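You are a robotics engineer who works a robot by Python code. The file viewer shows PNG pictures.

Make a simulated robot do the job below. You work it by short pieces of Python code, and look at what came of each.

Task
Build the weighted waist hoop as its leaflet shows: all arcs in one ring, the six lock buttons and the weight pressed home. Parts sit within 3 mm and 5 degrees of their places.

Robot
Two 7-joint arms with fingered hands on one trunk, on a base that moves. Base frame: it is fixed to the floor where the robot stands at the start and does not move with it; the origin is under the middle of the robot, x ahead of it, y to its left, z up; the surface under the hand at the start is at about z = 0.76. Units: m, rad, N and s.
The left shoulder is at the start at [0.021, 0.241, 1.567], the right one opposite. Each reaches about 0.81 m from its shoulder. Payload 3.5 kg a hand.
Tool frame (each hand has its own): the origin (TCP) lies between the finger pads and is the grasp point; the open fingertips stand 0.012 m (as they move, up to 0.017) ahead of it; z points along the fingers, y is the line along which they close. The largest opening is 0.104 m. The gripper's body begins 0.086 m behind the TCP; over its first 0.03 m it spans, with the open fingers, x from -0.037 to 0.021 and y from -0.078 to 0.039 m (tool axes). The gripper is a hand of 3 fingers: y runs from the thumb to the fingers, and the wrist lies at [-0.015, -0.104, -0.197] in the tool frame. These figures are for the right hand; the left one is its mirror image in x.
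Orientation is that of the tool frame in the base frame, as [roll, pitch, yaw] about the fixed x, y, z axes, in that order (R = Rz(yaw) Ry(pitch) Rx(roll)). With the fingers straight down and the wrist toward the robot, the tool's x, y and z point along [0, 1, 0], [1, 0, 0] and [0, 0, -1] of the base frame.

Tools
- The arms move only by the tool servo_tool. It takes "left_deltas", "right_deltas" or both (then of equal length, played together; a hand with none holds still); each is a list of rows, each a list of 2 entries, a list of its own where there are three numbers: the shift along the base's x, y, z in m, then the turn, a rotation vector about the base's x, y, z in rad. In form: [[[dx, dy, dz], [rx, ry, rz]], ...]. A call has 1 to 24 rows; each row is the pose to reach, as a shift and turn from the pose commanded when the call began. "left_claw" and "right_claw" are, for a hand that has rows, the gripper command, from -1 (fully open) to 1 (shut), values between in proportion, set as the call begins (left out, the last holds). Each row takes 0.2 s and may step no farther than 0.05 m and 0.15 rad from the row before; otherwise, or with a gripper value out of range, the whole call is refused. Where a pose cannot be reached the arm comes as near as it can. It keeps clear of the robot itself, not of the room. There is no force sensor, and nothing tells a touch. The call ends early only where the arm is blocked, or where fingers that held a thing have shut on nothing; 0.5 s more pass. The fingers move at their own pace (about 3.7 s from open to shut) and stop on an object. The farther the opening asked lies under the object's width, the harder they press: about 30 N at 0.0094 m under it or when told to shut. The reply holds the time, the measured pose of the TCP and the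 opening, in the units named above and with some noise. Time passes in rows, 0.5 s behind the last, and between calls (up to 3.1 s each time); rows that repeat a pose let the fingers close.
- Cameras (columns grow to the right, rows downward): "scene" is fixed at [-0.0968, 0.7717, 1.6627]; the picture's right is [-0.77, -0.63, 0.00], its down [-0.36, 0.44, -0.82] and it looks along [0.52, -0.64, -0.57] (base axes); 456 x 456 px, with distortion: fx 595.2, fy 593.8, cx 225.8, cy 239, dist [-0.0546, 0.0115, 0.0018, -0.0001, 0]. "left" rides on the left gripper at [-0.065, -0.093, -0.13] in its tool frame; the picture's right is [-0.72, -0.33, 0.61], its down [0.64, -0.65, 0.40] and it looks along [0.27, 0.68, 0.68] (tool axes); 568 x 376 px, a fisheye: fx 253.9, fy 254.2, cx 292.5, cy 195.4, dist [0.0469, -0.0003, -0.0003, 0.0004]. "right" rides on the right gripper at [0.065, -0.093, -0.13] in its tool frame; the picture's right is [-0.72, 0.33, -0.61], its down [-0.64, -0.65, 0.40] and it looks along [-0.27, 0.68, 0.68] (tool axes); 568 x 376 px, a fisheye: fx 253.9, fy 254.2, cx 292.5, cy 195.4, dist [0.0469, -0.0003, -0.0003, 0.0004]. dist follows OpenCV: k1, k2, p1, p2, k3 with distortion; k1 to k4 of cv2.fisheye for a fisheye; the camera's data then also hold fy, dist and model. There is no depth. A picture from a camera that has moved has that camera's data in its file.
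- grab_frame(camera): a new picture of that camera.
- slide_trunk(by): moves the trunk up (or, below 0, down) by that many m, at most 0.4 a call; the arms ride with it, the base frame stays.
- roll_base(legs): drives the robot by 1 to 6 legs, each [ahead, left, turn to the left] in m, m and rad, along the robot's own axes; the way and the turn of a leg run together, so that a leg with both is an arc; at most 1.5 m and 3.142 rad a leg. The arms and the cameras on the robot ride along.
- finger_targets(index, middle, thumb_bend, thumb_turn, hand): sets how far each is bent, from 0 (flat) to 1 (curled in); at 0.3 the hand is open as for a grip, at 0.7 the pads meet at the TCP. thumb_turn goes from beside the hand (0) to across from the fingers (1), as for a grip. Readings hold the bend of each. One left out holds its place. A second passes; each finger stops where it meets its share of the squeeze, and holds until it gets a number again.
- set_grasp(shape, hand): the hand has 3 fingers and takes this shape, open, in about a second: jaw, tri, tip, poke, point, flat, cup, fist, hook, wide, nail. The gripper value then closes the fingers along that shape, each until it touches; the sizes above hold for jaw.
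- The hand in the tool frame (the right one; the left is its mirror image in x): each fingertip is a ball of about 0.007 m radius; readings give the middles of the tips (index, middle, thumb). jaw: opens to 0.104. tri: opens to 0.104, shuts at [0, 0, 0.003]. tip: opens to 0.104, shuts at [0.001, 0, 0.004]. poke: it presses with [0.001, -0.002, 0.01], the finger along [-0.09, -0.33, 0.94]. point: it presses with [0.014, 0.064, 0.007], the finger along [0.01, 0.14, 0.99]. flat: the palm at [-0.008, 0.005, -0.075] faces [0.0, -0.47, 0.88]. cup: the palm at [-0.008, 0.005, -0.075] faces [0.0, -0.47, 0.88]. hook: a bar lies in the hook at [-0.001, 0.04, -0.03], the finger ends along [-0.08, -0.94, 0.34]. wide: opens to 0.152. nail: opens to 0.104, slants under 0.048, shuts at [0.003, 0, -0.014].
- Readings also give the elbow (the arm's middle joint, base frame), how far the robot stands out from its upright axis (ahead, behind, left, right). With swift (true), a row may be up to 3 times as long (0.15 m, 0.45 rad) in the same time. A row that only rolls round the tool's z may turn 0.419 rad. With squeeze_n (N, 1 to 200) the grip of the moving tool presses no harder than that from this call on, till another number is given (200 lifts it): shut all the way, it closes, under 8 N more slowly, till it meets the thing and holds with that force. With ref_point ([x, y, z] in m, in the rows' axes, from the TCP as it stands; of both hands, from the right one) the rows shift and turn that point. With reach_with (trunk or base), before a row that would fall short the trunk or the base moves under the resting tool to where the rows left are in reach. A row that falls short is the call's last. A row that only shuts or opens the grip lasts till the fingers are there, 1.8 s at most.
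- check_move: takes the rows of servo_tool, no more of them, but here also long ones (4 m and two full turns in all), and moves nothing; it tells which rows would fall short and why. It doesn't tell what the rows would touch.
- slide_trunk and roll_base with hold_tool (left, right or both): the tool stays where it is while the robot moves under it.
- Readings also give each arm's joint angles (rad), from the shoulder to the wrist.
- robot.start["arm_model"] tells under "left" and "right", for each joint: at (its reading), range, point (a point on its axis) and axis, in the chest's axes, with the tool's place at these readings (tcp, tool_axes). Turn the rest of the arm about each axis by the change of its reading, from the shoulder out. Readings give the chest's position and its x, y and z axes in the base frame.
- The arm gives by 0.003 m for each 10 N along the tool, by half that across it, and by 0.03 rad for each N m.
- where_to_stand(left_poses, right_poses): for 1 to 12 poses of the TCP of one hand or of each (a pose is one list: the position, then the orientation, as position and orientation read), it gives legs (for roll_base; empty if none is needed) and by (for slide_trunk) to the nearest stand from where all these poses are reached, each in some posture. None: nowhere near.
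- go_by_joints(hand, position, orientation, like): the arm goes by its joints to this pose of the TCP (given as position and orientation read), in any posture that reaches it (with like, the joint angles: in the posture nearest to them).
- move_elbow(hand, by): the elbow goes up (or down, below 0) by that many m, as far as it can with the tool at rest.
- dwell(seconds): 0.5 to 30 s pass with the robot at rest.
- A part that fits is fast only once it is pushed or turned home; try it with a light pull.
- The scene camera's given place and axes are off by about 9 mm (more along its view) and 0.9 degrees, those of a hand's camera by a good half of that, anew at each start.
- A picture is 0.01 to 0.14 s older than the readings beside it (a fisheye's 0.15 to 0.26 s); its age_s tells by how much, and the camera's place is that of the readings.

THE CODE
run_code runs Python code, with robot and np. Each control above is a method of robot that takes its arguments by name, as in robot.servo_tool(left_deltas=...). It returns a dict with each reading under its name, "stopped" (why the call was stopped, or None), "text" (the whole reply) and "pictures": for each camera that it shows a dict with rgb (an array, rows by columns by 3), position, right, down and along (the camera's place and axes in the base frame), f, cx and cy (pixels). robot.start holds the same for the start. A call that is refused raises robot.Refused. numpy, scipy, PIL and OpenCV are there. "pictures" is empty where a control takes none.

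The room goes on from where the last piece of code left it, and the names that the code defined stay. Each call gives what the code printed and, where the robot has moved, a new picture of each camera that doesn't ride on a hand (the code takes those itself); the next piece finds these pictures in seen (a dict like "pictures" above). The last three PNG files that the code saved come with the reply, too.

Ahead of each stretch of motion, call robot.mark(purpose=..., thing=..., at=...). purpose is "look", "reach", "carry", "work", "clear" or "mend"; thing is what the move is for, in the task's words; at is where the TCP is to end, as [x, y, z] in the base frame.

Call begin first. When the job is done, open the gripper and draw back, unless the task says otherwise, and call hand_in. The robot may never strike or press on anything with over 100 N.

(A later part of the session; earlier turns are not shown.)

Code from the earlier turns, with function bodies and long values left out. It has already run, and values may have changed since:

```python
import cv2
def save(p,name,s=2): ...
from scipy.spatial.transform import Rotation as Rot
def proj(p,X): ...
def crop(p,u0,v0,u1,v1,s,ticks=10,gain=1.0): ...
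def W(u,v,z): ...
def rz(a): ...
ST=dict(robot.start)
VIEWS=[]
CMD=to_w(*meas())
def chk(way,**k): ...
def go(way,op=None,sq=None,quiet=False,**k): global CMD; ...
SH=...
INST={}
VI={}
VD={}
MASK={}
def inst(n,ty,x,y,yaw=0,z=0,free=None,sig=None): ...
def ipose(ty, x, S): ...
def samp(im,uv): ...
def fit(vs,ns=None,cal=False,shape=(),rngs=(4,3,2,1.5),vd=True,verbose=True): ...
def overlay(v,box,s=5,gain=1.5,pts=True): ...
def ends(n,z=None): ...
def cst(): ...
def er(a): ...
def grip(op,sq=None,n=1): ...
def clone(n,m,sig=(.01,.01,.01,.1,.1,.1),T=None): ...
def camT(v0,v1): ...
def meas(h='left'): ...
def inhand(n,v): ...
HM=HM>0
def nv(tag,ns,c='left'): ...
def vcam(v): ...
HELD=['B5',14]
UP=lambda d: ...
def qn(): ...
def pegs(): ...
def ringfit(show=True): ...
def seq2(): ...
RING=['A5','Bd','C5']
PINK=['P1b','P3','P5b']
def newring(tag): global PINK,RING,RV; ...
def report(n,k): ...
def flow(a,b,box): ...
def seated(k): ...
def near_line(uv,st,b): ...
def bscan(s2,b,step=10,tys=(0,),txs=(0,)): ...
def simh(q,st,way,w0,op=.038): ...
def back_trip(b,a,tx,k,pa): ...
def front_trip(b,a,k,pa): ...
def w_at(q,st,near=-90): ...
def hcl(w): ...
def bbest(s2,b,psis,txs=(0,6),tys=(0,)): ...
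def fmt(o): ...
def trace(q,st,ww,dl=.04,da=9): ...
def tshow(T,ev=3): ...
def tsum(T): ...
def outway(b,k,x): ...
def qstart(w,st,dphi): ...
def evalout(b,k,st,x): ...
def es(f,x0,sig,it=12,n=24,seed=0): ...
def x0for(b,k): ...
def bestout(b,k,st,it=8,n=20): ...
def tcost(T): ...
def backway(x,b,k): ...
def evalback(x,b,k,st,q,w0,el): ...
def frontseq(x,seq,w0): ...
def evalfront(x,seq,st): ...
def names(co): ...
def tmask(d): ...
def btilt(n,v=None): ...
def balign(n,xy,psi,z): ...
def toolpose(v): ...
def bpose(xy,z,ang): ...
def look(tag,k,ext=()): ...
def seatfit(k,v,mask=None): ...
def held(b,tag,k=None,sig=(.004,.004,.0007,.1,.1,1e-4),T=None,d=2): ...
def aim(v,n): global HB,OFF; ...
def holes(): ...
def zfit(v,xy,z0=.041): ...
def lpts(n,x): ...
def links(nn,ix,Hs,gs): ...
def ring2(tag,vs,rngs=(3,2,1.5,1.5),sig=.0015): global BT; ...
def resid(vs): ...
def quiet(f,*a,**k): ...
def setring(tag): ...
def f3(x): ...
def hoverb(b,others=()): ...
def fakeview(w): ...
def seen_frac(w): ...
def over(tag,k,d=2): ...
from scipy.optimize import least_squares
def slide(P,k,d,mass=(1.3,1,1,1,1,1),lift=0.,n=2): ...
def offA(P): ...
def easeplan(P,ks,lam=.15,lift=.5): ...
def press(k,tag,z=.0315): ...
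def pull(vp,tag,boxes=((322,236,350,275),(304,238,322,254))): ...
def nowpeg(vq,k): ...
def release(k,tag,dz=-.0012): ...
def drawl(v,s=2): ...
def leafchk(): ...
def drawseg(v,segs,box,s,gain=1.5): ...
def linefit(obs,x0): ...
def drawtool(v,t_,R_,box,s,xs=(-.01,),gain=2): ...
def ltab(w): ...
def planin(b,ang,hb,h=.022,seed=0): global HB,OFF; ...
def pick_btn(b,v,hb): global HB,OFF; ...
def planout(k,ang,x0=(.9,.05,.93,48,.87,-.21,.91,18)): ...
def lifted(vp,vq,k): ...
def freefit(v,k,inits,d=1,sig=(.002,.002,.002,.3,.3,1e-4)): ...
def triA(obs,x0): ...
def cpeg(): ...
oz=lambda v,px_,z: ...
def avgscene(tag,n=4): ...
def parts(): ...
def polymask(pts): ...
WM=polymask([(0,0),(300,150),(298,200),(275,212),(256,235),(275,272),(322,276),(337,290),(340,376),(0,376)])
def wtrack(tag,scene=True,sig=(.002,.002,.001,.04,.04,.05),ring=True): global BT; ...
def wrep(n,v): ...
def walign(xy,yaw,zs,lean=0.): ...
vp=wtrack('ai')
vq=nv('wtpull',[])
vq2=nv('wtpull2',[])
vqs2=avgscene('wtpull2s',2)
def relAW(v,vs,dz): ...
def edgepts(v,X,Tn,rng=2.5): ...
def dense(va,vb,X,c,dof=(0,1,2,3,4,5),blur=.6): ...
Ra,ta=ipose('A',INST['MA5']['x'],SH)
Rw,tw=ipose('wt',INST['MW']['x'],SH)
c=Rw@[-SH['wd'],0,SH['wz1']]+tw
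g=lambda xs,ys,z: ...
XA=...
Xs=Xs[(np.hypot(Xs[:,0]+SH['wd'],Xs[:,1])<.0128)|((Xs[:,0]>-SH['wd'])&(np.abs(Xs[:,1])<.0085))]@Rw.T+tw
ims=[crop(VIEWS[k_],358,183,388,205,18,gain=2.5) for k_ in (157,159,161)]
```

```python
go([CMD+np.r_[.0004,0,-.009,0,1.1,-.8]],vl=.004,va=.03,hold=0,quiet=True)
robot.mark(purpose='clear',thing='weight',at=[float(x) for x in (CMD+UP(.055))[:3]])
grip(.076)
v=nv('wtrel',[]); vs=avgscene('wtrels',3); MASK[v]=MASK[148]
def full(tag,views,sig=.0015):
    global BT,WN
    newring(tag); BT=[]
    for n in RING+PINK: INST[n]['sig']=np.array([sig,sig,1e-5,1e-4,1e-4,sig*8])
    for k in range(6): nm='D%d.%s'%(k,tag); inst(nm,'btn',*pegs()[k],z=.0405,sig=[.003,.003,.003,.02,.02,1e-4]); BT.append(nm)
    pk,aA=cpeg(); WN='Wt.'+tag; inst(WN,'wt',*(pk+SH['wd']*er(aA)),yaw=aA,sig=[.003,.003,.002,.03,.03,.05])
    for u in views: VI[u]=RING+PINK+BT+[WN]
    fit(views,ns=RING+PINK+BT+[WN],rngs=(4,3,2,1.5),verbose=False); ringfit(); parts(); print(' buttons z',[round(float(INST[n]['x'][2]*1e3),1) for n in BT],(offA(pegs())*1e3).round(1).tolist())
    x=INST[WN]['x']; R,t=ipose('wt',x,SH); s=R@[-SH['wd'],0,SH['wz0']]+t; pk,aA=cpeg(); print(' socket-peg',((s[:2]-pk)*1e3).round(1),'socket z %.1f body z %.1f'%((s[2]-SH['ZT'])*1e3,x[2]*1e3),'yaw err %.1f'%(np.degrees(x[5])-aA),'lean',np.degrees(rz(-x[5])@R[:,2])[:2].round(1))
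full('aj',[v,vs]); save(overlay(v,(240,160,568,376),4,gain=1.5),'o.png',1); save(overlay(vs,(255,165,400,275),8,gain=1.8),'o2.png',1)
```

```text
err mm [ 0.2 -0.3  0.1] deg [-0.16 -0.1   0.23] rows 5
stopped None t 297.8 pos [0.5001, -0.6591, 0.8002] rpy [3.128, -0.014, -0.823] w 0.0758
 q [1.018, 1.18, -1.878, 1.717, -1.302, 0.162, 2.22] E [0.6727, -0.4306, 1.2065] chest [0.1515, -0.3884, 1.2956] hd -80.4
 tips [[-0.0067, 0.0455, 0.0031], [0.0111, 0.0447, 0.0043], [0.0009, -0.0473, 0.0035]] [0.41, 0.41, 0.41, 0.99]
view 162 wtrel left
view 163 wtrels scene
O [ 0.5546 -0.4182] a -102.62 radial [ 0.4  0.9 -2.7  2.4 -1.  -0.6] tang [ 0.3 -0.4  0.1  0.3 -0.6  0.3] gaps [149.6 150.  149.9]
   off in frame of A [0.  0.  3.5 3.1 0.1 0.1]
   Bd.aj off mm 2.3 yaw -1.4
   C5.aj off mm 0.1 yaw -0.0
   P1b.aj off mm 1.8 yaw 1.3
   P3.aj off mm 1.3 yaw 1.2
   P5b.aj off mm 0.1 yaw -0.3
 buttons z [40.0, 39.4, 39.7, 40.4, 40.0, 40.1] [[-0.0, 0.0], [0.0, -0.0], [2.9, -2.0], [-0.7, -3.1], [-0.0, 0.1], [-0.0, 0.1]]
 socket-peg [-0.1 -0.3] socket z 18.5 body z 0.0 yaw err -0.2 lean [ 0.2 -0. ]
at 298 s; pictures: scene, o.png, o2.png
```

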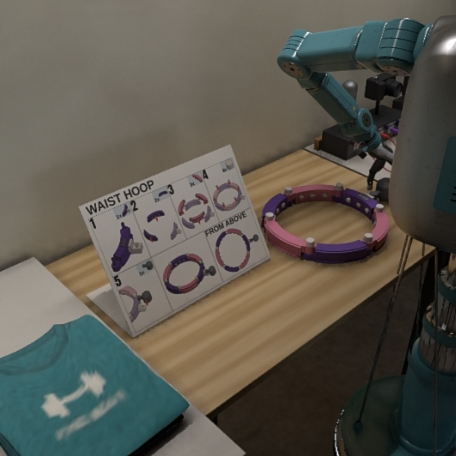

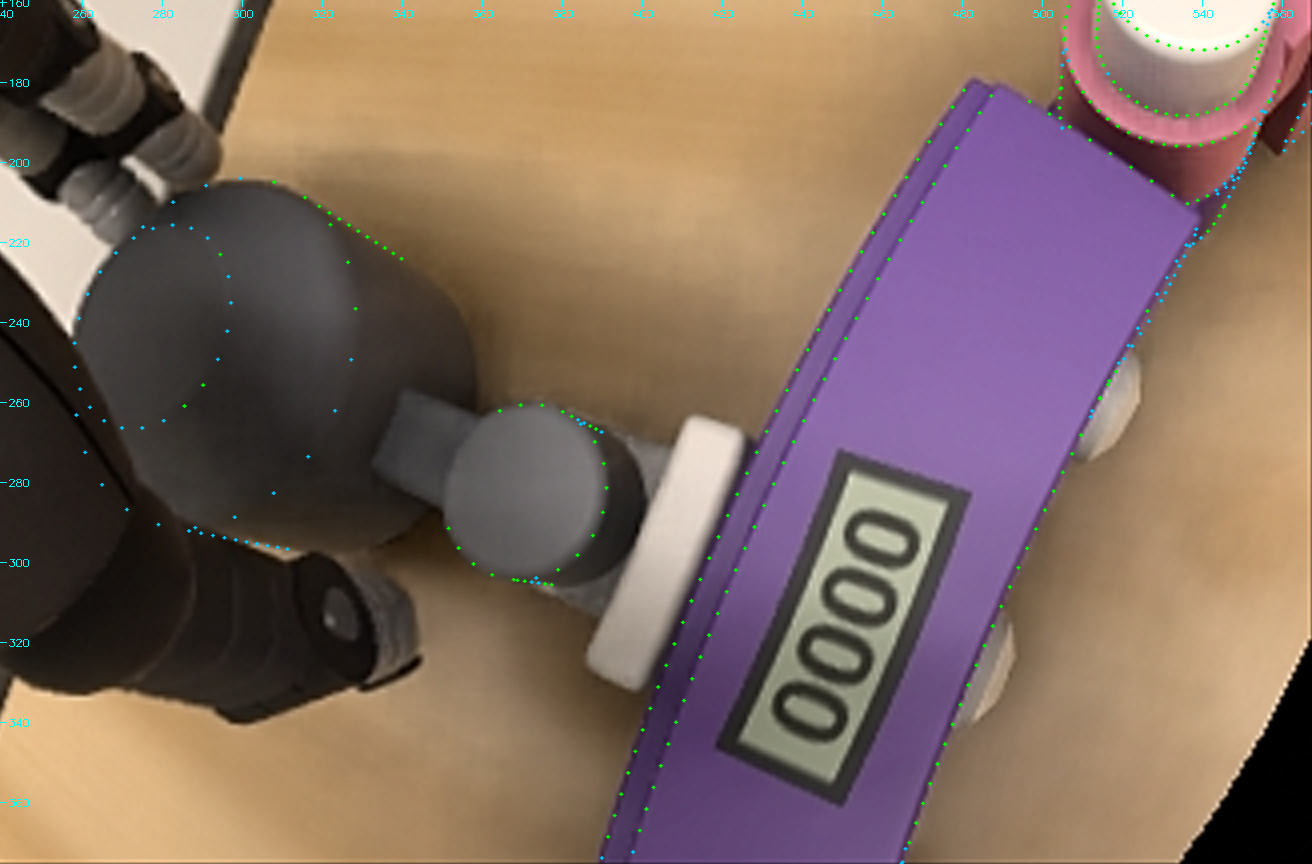

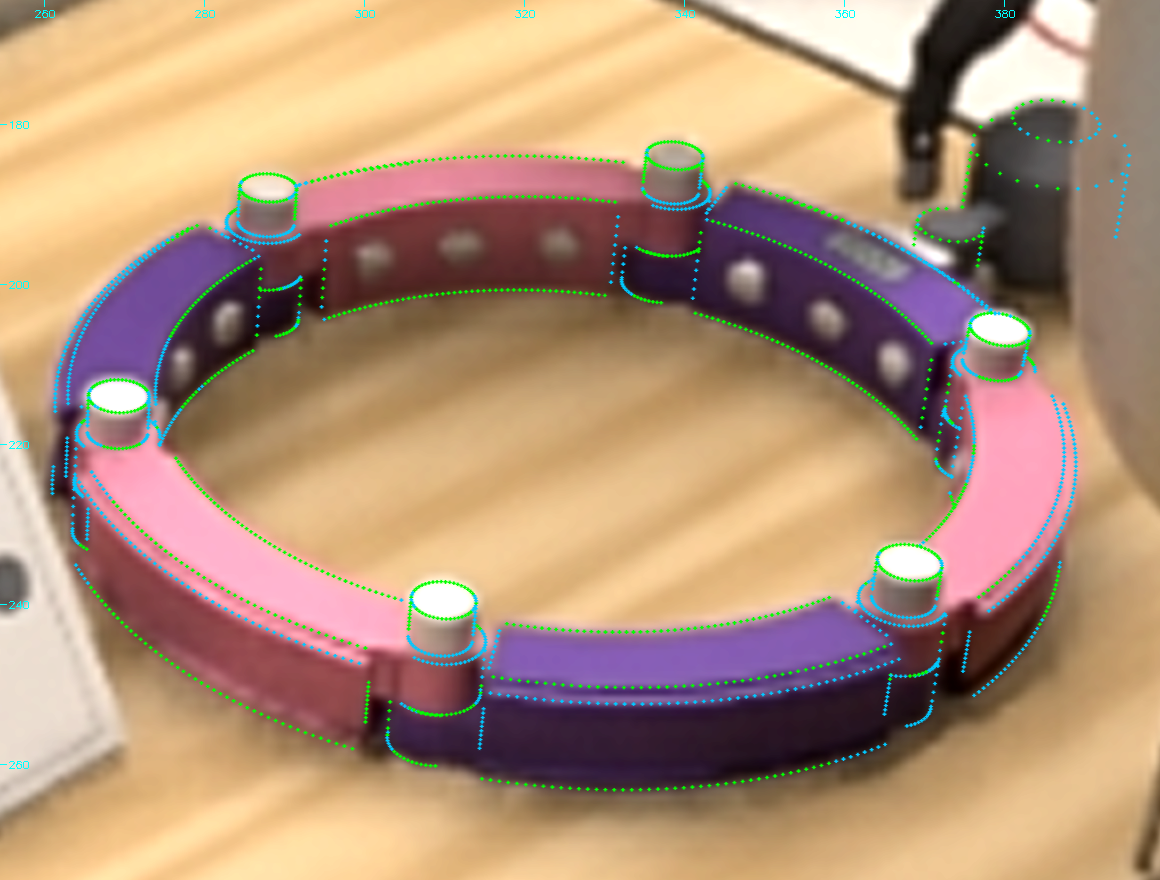

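```python
Pg=pegs().copy(); print(easeplan(Pg,[2],lam=.02),easeplan(Pg,[3],lam=.02))
OFF=CMD[:3]-meas()[0]; HB=np.array([.0015,-.0005,.013]); w0=CMD+UP(.052)
for a in (-70,-90,-110,-125):
    wv=bpose(Pg[2],.062,[a,0,0]); T=trace(qn(),cst(),[CMD,w0,wv+UP(.01),wv+UP(-.022)],.02,5); print(a,tsum(T),T['Q'][-1].round(2),seen_frac(wv))
```

```text
[2] [[2.5, -2.3]] left [0.4 0.1 0.  0.1]
[3] [[-0.7, -3.1]] left [0.4 0.1 0.1 0.1]
[[ 0.0025 -0.0023]] [[-0.0007 -0.0031]]
-70 cost 101.7 arm 78 hand 78 mg -2.89 dq 0.60 q5 0.11 [ 0.8   1.67 -2.16  1.83 -4.25  0.55  5.89] [12, 13, 7, 0, 0, 0]
-90 cost 11.8 arm 50 hand 68 mg -0.12 dq 0.32 q5 0.03 [ 1.96  2.18 -2.69  1.7  -1.04  0.28  1.92] [13, 13, 7, 0, 0, 7]
-110 cost 9.4 arm 73 hand 78 mg -0.14 dq 0.27 q5 0.15 [ 1.57  1.76 -2.7   1.56  0.32  0.44  0.63] [13, 13, 13, 1, 2, 13]
-125 cost 3.2 arm 94 hand 85 mg 0.23 dq 0.18 q5 0.16 [ 1.11  1.62 -2.33  1.46  0.31  0.62  0.53] [13, 13, 13, 1, 9, 13]
at 298 s; pictures: none, as the robot has not moved
```

```python
wv=bpose(Pg[2],.062,[-127,0,0]); chk([w0,wv+UP(.01),wv+UP(-.022)])
go([w0],hold=0,quiet=True)
robot.mark(purpose='reach',thing='ring joint with its lock button',at=[float(x) for x in (wv+UP(-.022))[:3]])
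go([wv+np.r_[-.025,-.025,.014,-1,0,0],wv],op=.038,smooth=.7,hold=2)
v=nv('ak',[]); vs=avgscene('aks',3); full('ak',[162,163,v]); print(pegs().round(4).tolist(),(inhand(BT[2],v)[0]*1e3).round(1),VD[v]*1e3); save(overlay(v,(100,0,568,376),2.4),'o2.png',1); d=easeplan(pegs(),[2],lam=.02)
```

```text
13 every row is in reach
left fingertips at the last pose, as now bent (base frame): [[0.664, -0.482, 0.811], [0.678, -0.492, 0.811], [0.724, -0.412, 0.812]]
 err mm [ 1.2  0.3 -1.1] deg [-0.25 -0.09  0.17] rows 4
stopped None t 301.5 pos [0.6981, -0.45, 0.8376] rpy [-3.14, 0.0, -0.645] w 0.0358
 q [1.054, 1.705, -2.187, 1.524, 0.099, 0.618, 0.674] E [0.6867, -0.2946, 1.2865] chest [0.1509, -0.3895, 1.2936] hd -80.4
 err mm [ 0.6 -0.3 -0.6] deg [ 0.08 -0.03  0.03] rows 12
view 164 ak left
view 165 aks scene
O [ 0.5547 -0.4184] a -102.68 radial [ 0.2  1.  -3.1  2.4 -0.5 -0.6] tang [ 0.5 -0.2 -0.2  0.1 -0.4  0.2] gaps [149.  150.6 150.1]
   off in frame of A [0.  0.  4.  3.1 0.7 0.1]
   Bd.ak off mm 2.3 yaw -1.6
   C5.ak off mm 0.4 yaw 0.2
   P1b.ak off mm 2.0 yaw 1.1
   P3.ak off mm 1.6 yaw 1.2
   P5b.ak off mm 0.2 yaw -0.2
 buttons z [40.1, 40.1, 39.5, 39.5, 40.2, 39.9] [[-0.0, 0.0], [0.0, 0.0], [3.5, -1.8], [-0.6, -3.0], [0.6, -0.4], [0.1, -0.0]]
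 socket-peg [-0.1 -0.2] socket z 18.6 body z 0.1 yaw err 0.0 lean [ 0.2 -0.2]
[[0.4532, -0.5292], [0.5995, -0.5626], [0.698, -0.4509], [0.6579, -0.3063], [0.5105, -0.2755], [0.4089, -0.3858]] [ 1.5  0.1 36. ] [ 0.1818 -0.246  -0.102   0.3078 -0.0934 -0.6599]
[2] [[2.6, -2.1]] left [1.  0.4 0.5 0.2]
at 302 s; pictures: scene, o2.png
```

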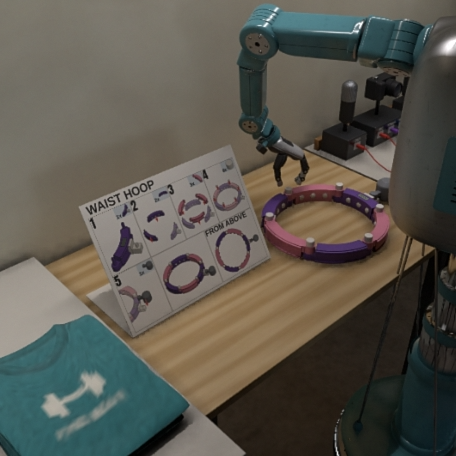

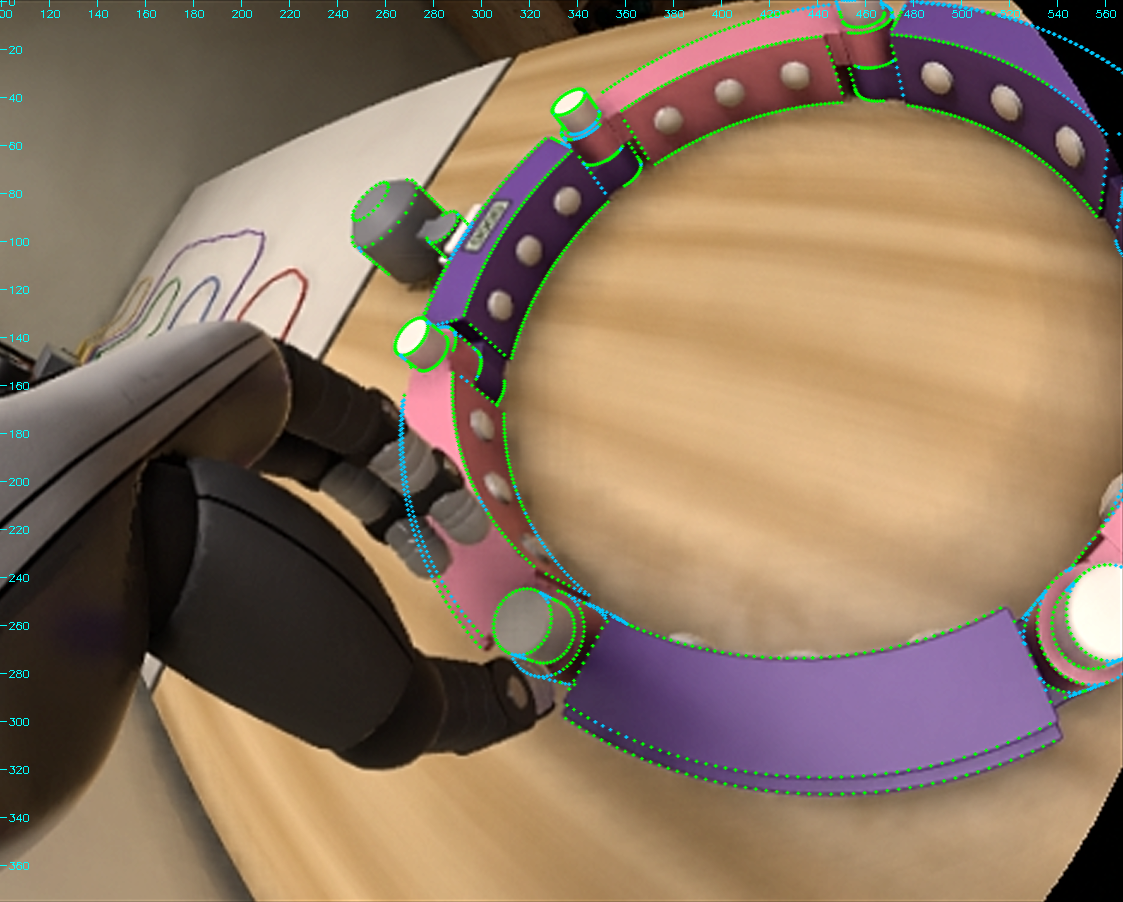

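```python
P0=pegs().copy(); OFF=CMD[:3]-toolpose(164)[0]; HB=np.array([.002,-.0005,.013]); w=bpose(INST[BT[2]]['x'][:2],.04,[-127,0,0])
go([w],vl=.012,hold=0,quiet=True); grip(0,20)
robot.mark(purpose='work',thing='ring joint with its lock button',at=[float(x) for x in (CMD+np.r_[.004,-.0027,0,0,0,0])[:3]])
go([CMD+np.r_[.004,-.0027,.0008,0,0,0]],vl=.003,hold=1,quiet=True)
v=nv('al',[]); vs=avgscene('als',3); full('al',[v,vs],sig=.002); print(((pegs()-P0)*1e3).round(1).tolist(),ST['left_fingertips']); d=easeplan(pegs(),[2],lam=.02)
```

```text
err mm [-0.  -0.9 -1. ] deg [ 0.13 -0.06  0.05] rows 4
stopped None t 304.9 pos [0.6951, -0.4505, 0.8148] rpy [-3.138, 0.0, -0.645] w 0.0147
 q [1.054, 1.616, -2.272, 1.454, 0.271, 0.632, 0.538] E [0.6902, -0.3147, 1.2702] chest [0.1508, -0.3894, 1.2936] hd -80.4
 tips [[-0.0064, 0.0105, 0.0023], [0.0119, 0.0126, 0.0043], [0.0002, -0.0172, 0.0028]] [0.68, 0.66, 0.62, 1.0]
 err mm [-0.8 -0.  -0.9] deg [ 0.05 -0.01  0.11] rows 5
view 166 al left
view 167 als scene
O [ 0.5548 -0.4189] a -102.77 radial [ 0.4  0.3 -1.1  0.9 -0.  -0.3] tang [ 0.3 -0.1 -0.1  0.  -0.2 -0. ] gaps [149.7 150.3 150.4]
   off in frame of A [0.  0.  1.1 1.3 0.7 0.7]
   Bd.al off mm 0.5 yaw -0.7
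   C5.al off mm 0.7 yaw -0.0
   P1b.al off mm 0.5 yaw -0.1
   P3.al off mm 1.2 yaw 0.4
   P5b.al off mm 0.4 yaw -0.2
 buttons z [40.0, 40.0, 40.6, 41.4, 40.1, 40.1] [[-0.0, 0.0], [0.0, -0.0], [1.0, -0.4], [-0.9, -1.0], [-0.5, -0.5], [-0.4, -0.5]]
 socket-peg [-0.1 -0.1] socket z 18.5 body z 0.3 yaw err -0.0 lean [-0.1  0.3]
[[-0.3, -0.3], [-0.2, 0.1], [2.1, -1.0], [-0.6, -1.8], [0.0, -0.1], [-0.1, 0.0]] [[-0.0065, 0.0109, 0.0041], [0.0108, 0.0116, 0.0035], [-0.001, -0.0173, 0.0026]]
[2] [[0.8, -1.1]] left [0.3 0.1 0.6 0.4]
at 306 s; pictures: scene
```

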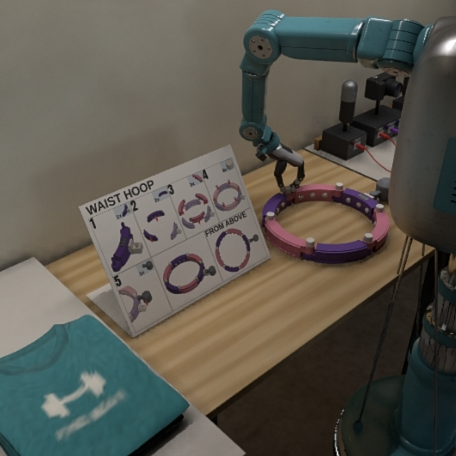

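```python
wend=np.array([*W(.72,-.37,.96),-127,0,0]); robot.mark(purpose='clear',thing='waist hoop',at=[float(x) for x in wend[:3]])
T=trace(qn(),cst(),[CMD,CMD+UP(.04),wend],.02,5); print(tsum(T)); assert T['mg'].min()>.1 and T['ch'].min()>.04
grip(.04); go([CMD+UP(.04),wend],op=.104,smooth=.7,hold=4)
v=nv('fin',[]); vs=avgscene('fins',6); MASK[v]=HM|polymask([(0,0),(300,130),(300,215),(280,230),(285,285),(320,294),(360,310),(365,376),(0,376)])
full('am',[vs]); full('an',[v,vs]); print(VD[v]*1e3,ST['left_width'],ST['right_width'])
save(overlay(v,(200,0,568,376),3,gain=1.3),'o.png',1); save(crop(VIEWS[vs],60,120,420,350,3.4,gain=1.6,ticks=0),'o2.png',1)
```

```text
cost 1.7 arm 99 hand 87 mg 0.30 dq 0.12 q5 0.58
stopped None t 307.4 pos [0.6991, -0.4514, 0.8152] rpy [-3.14, 0.0, -0.645] w 0.0374
 q [1.054, 1.611, -2.267, 1.44, 0.262, 0.641, 0.553] E [0.6884, -0.3178, 1.2726] chest [0.1509, -0.3895, 1.2936] hd -80.4
 tips [[-0.0053, 0.0273, 0.0033], [0.0102, 0.0268, 0.0034], [-0.0004, -0.0273, 0.0035]] [0.55, 0.55, 0.55, 1.0]
stopped None t 309.5 pos [0.6608, -0.4662, 0.9594] rpy [-3.14, 0.0, -0.645] w 0.0979
 q [0.785, 2.061, -1.665, 1.958, -0.302, 0.571, 1.155] E [0.6537, -0.2452, 1.3801] chest [0.1509, -0.3895, 1.2936] hd -80.4
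 err mm [ 0.1 -0.2 -1.1] deg [ 0.1  -0.08  0.09] rows 10
view 168 fin left
view 169 fins scene
O [ 0.555  -0.4189] a -102.85 radial [ 0.5 -0.3  0.2  0.4 -0.1 -0.1] tang [-0.  -0.2  0.2 -0.1  0.   0.1] gaps [150.3 150.3 150.1]
   off in frame of A [0.  0.  1.  1.7 1.4 1.1]
   Bd.am off mm 1.4 yaw -0.3
   C5.am off mm 1.3 yaw -0.2
   P1b.am off mm 0.4 yaw -0.4
   P3.am off mm 1.6 yaw -0.1
   P5b.am off mm 0.6 yaw -0.4
 buttons z [40.0, 40.1, 40.2, 40.7, 40.1, 40.2] [[-0.0, 0.0], [0.0, 0.0], [-0.9, 0.5], [-1.7, 0.3], [-1.4, -0.1], [-1.0, -0.4]]
 socket-peg [ 0.3 -0.8] socket z 18.4 body z 0.1 yaw err -0.5 lean [0.  0.1]
O [ 0.5552 -0.419 ] a -102.89 radial [ 0.6 -0.2  0.5  0.5  0.3  0.1] tang [ 0.  -0.2  0.2 -0.4  0.3  0. ] gaps [150.6 150.9 150.4]
   off in frame of A [0.  0.  1.3 1.9 1.1 1.1]
   Bd.an off mm 1.6 yaw -0.2
   C5.an off mm 1.1 yaw -0.1
   P1b.an off mm 0.3 yaw -0.3
   P3.an off mm 1.7 yaw -0.1
   P5b.an off mm 0.6 yaw -0.4
 buttons z [39.7, 40.0, 39.9, 40.3, 40.2, 40.0] [[-0.0, 0.0], [0.0, 0.0], [-1.3, 0.4], [-1.8, 0.2], [-1.0, -0.5], [-0.9, -0.7]]
 socket-peg [-0.1 -0.6] socket z 18.6 body z 0.3 yaw err -0.1 lean [0.1 0.4]
[ 0.123  -0.2728  0.4232 -0.0695 -0.2133  0.1359] 0.0979 0.1037
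at 317 s; pictures: scene, o.png, o2.png
```

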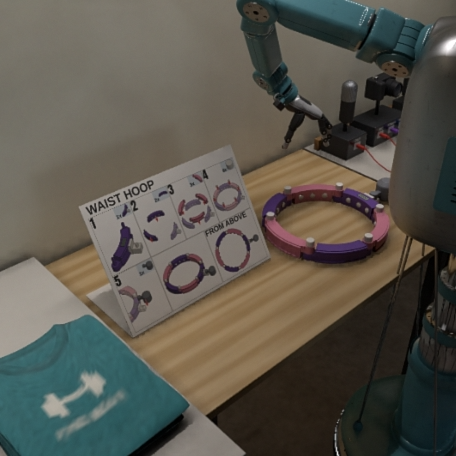

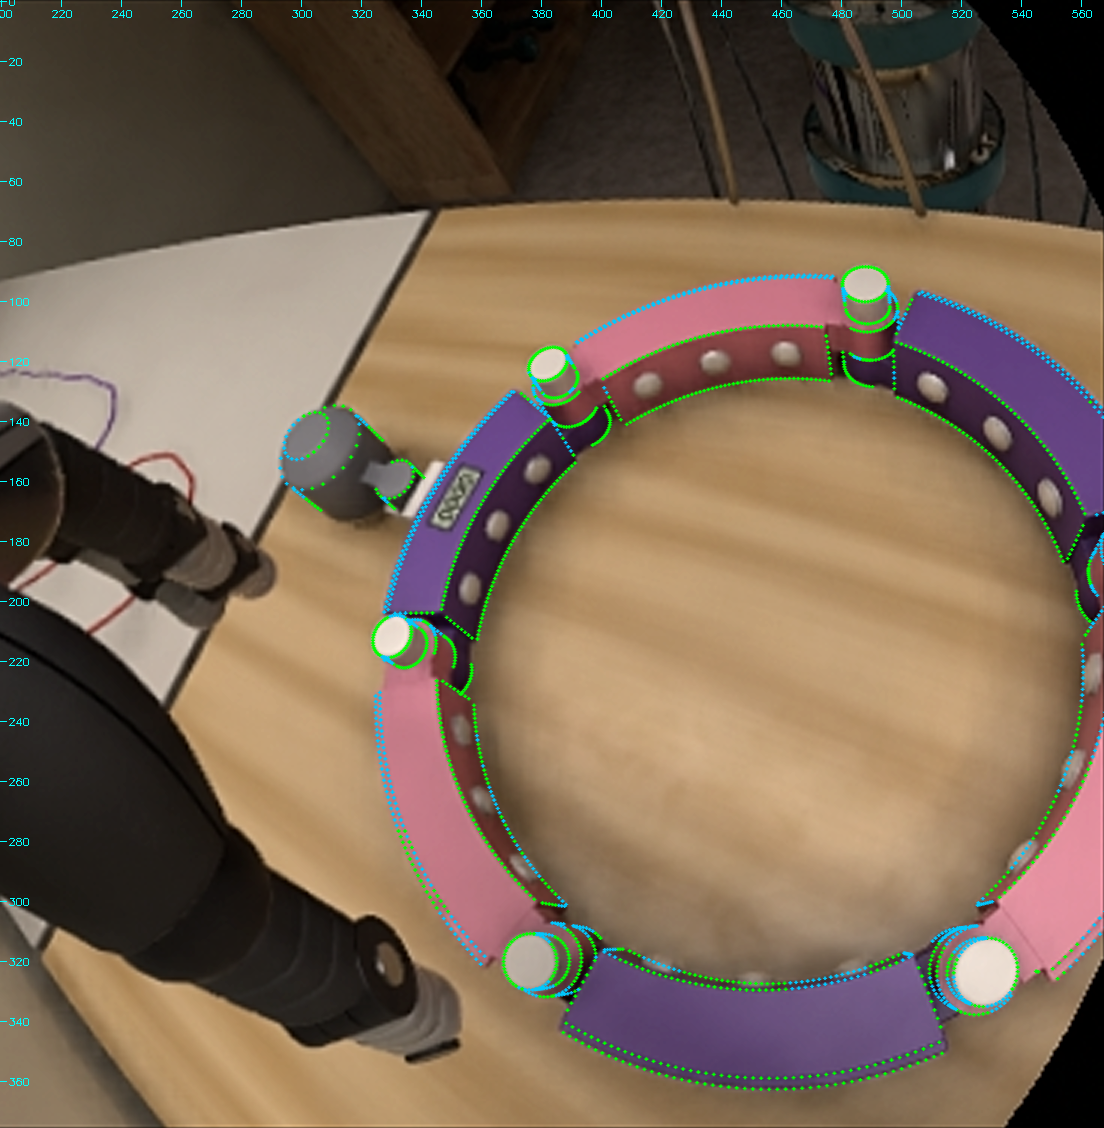

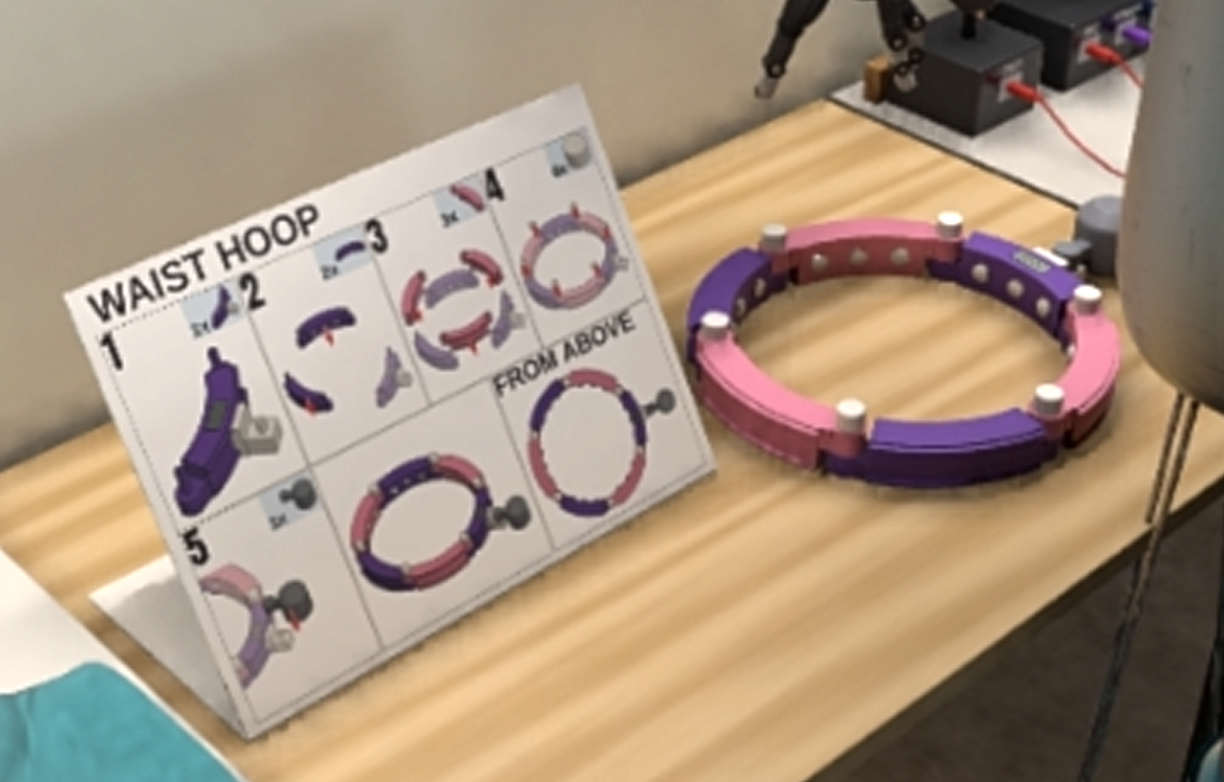

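Request:
hand_in()

```text
Handed in.
```

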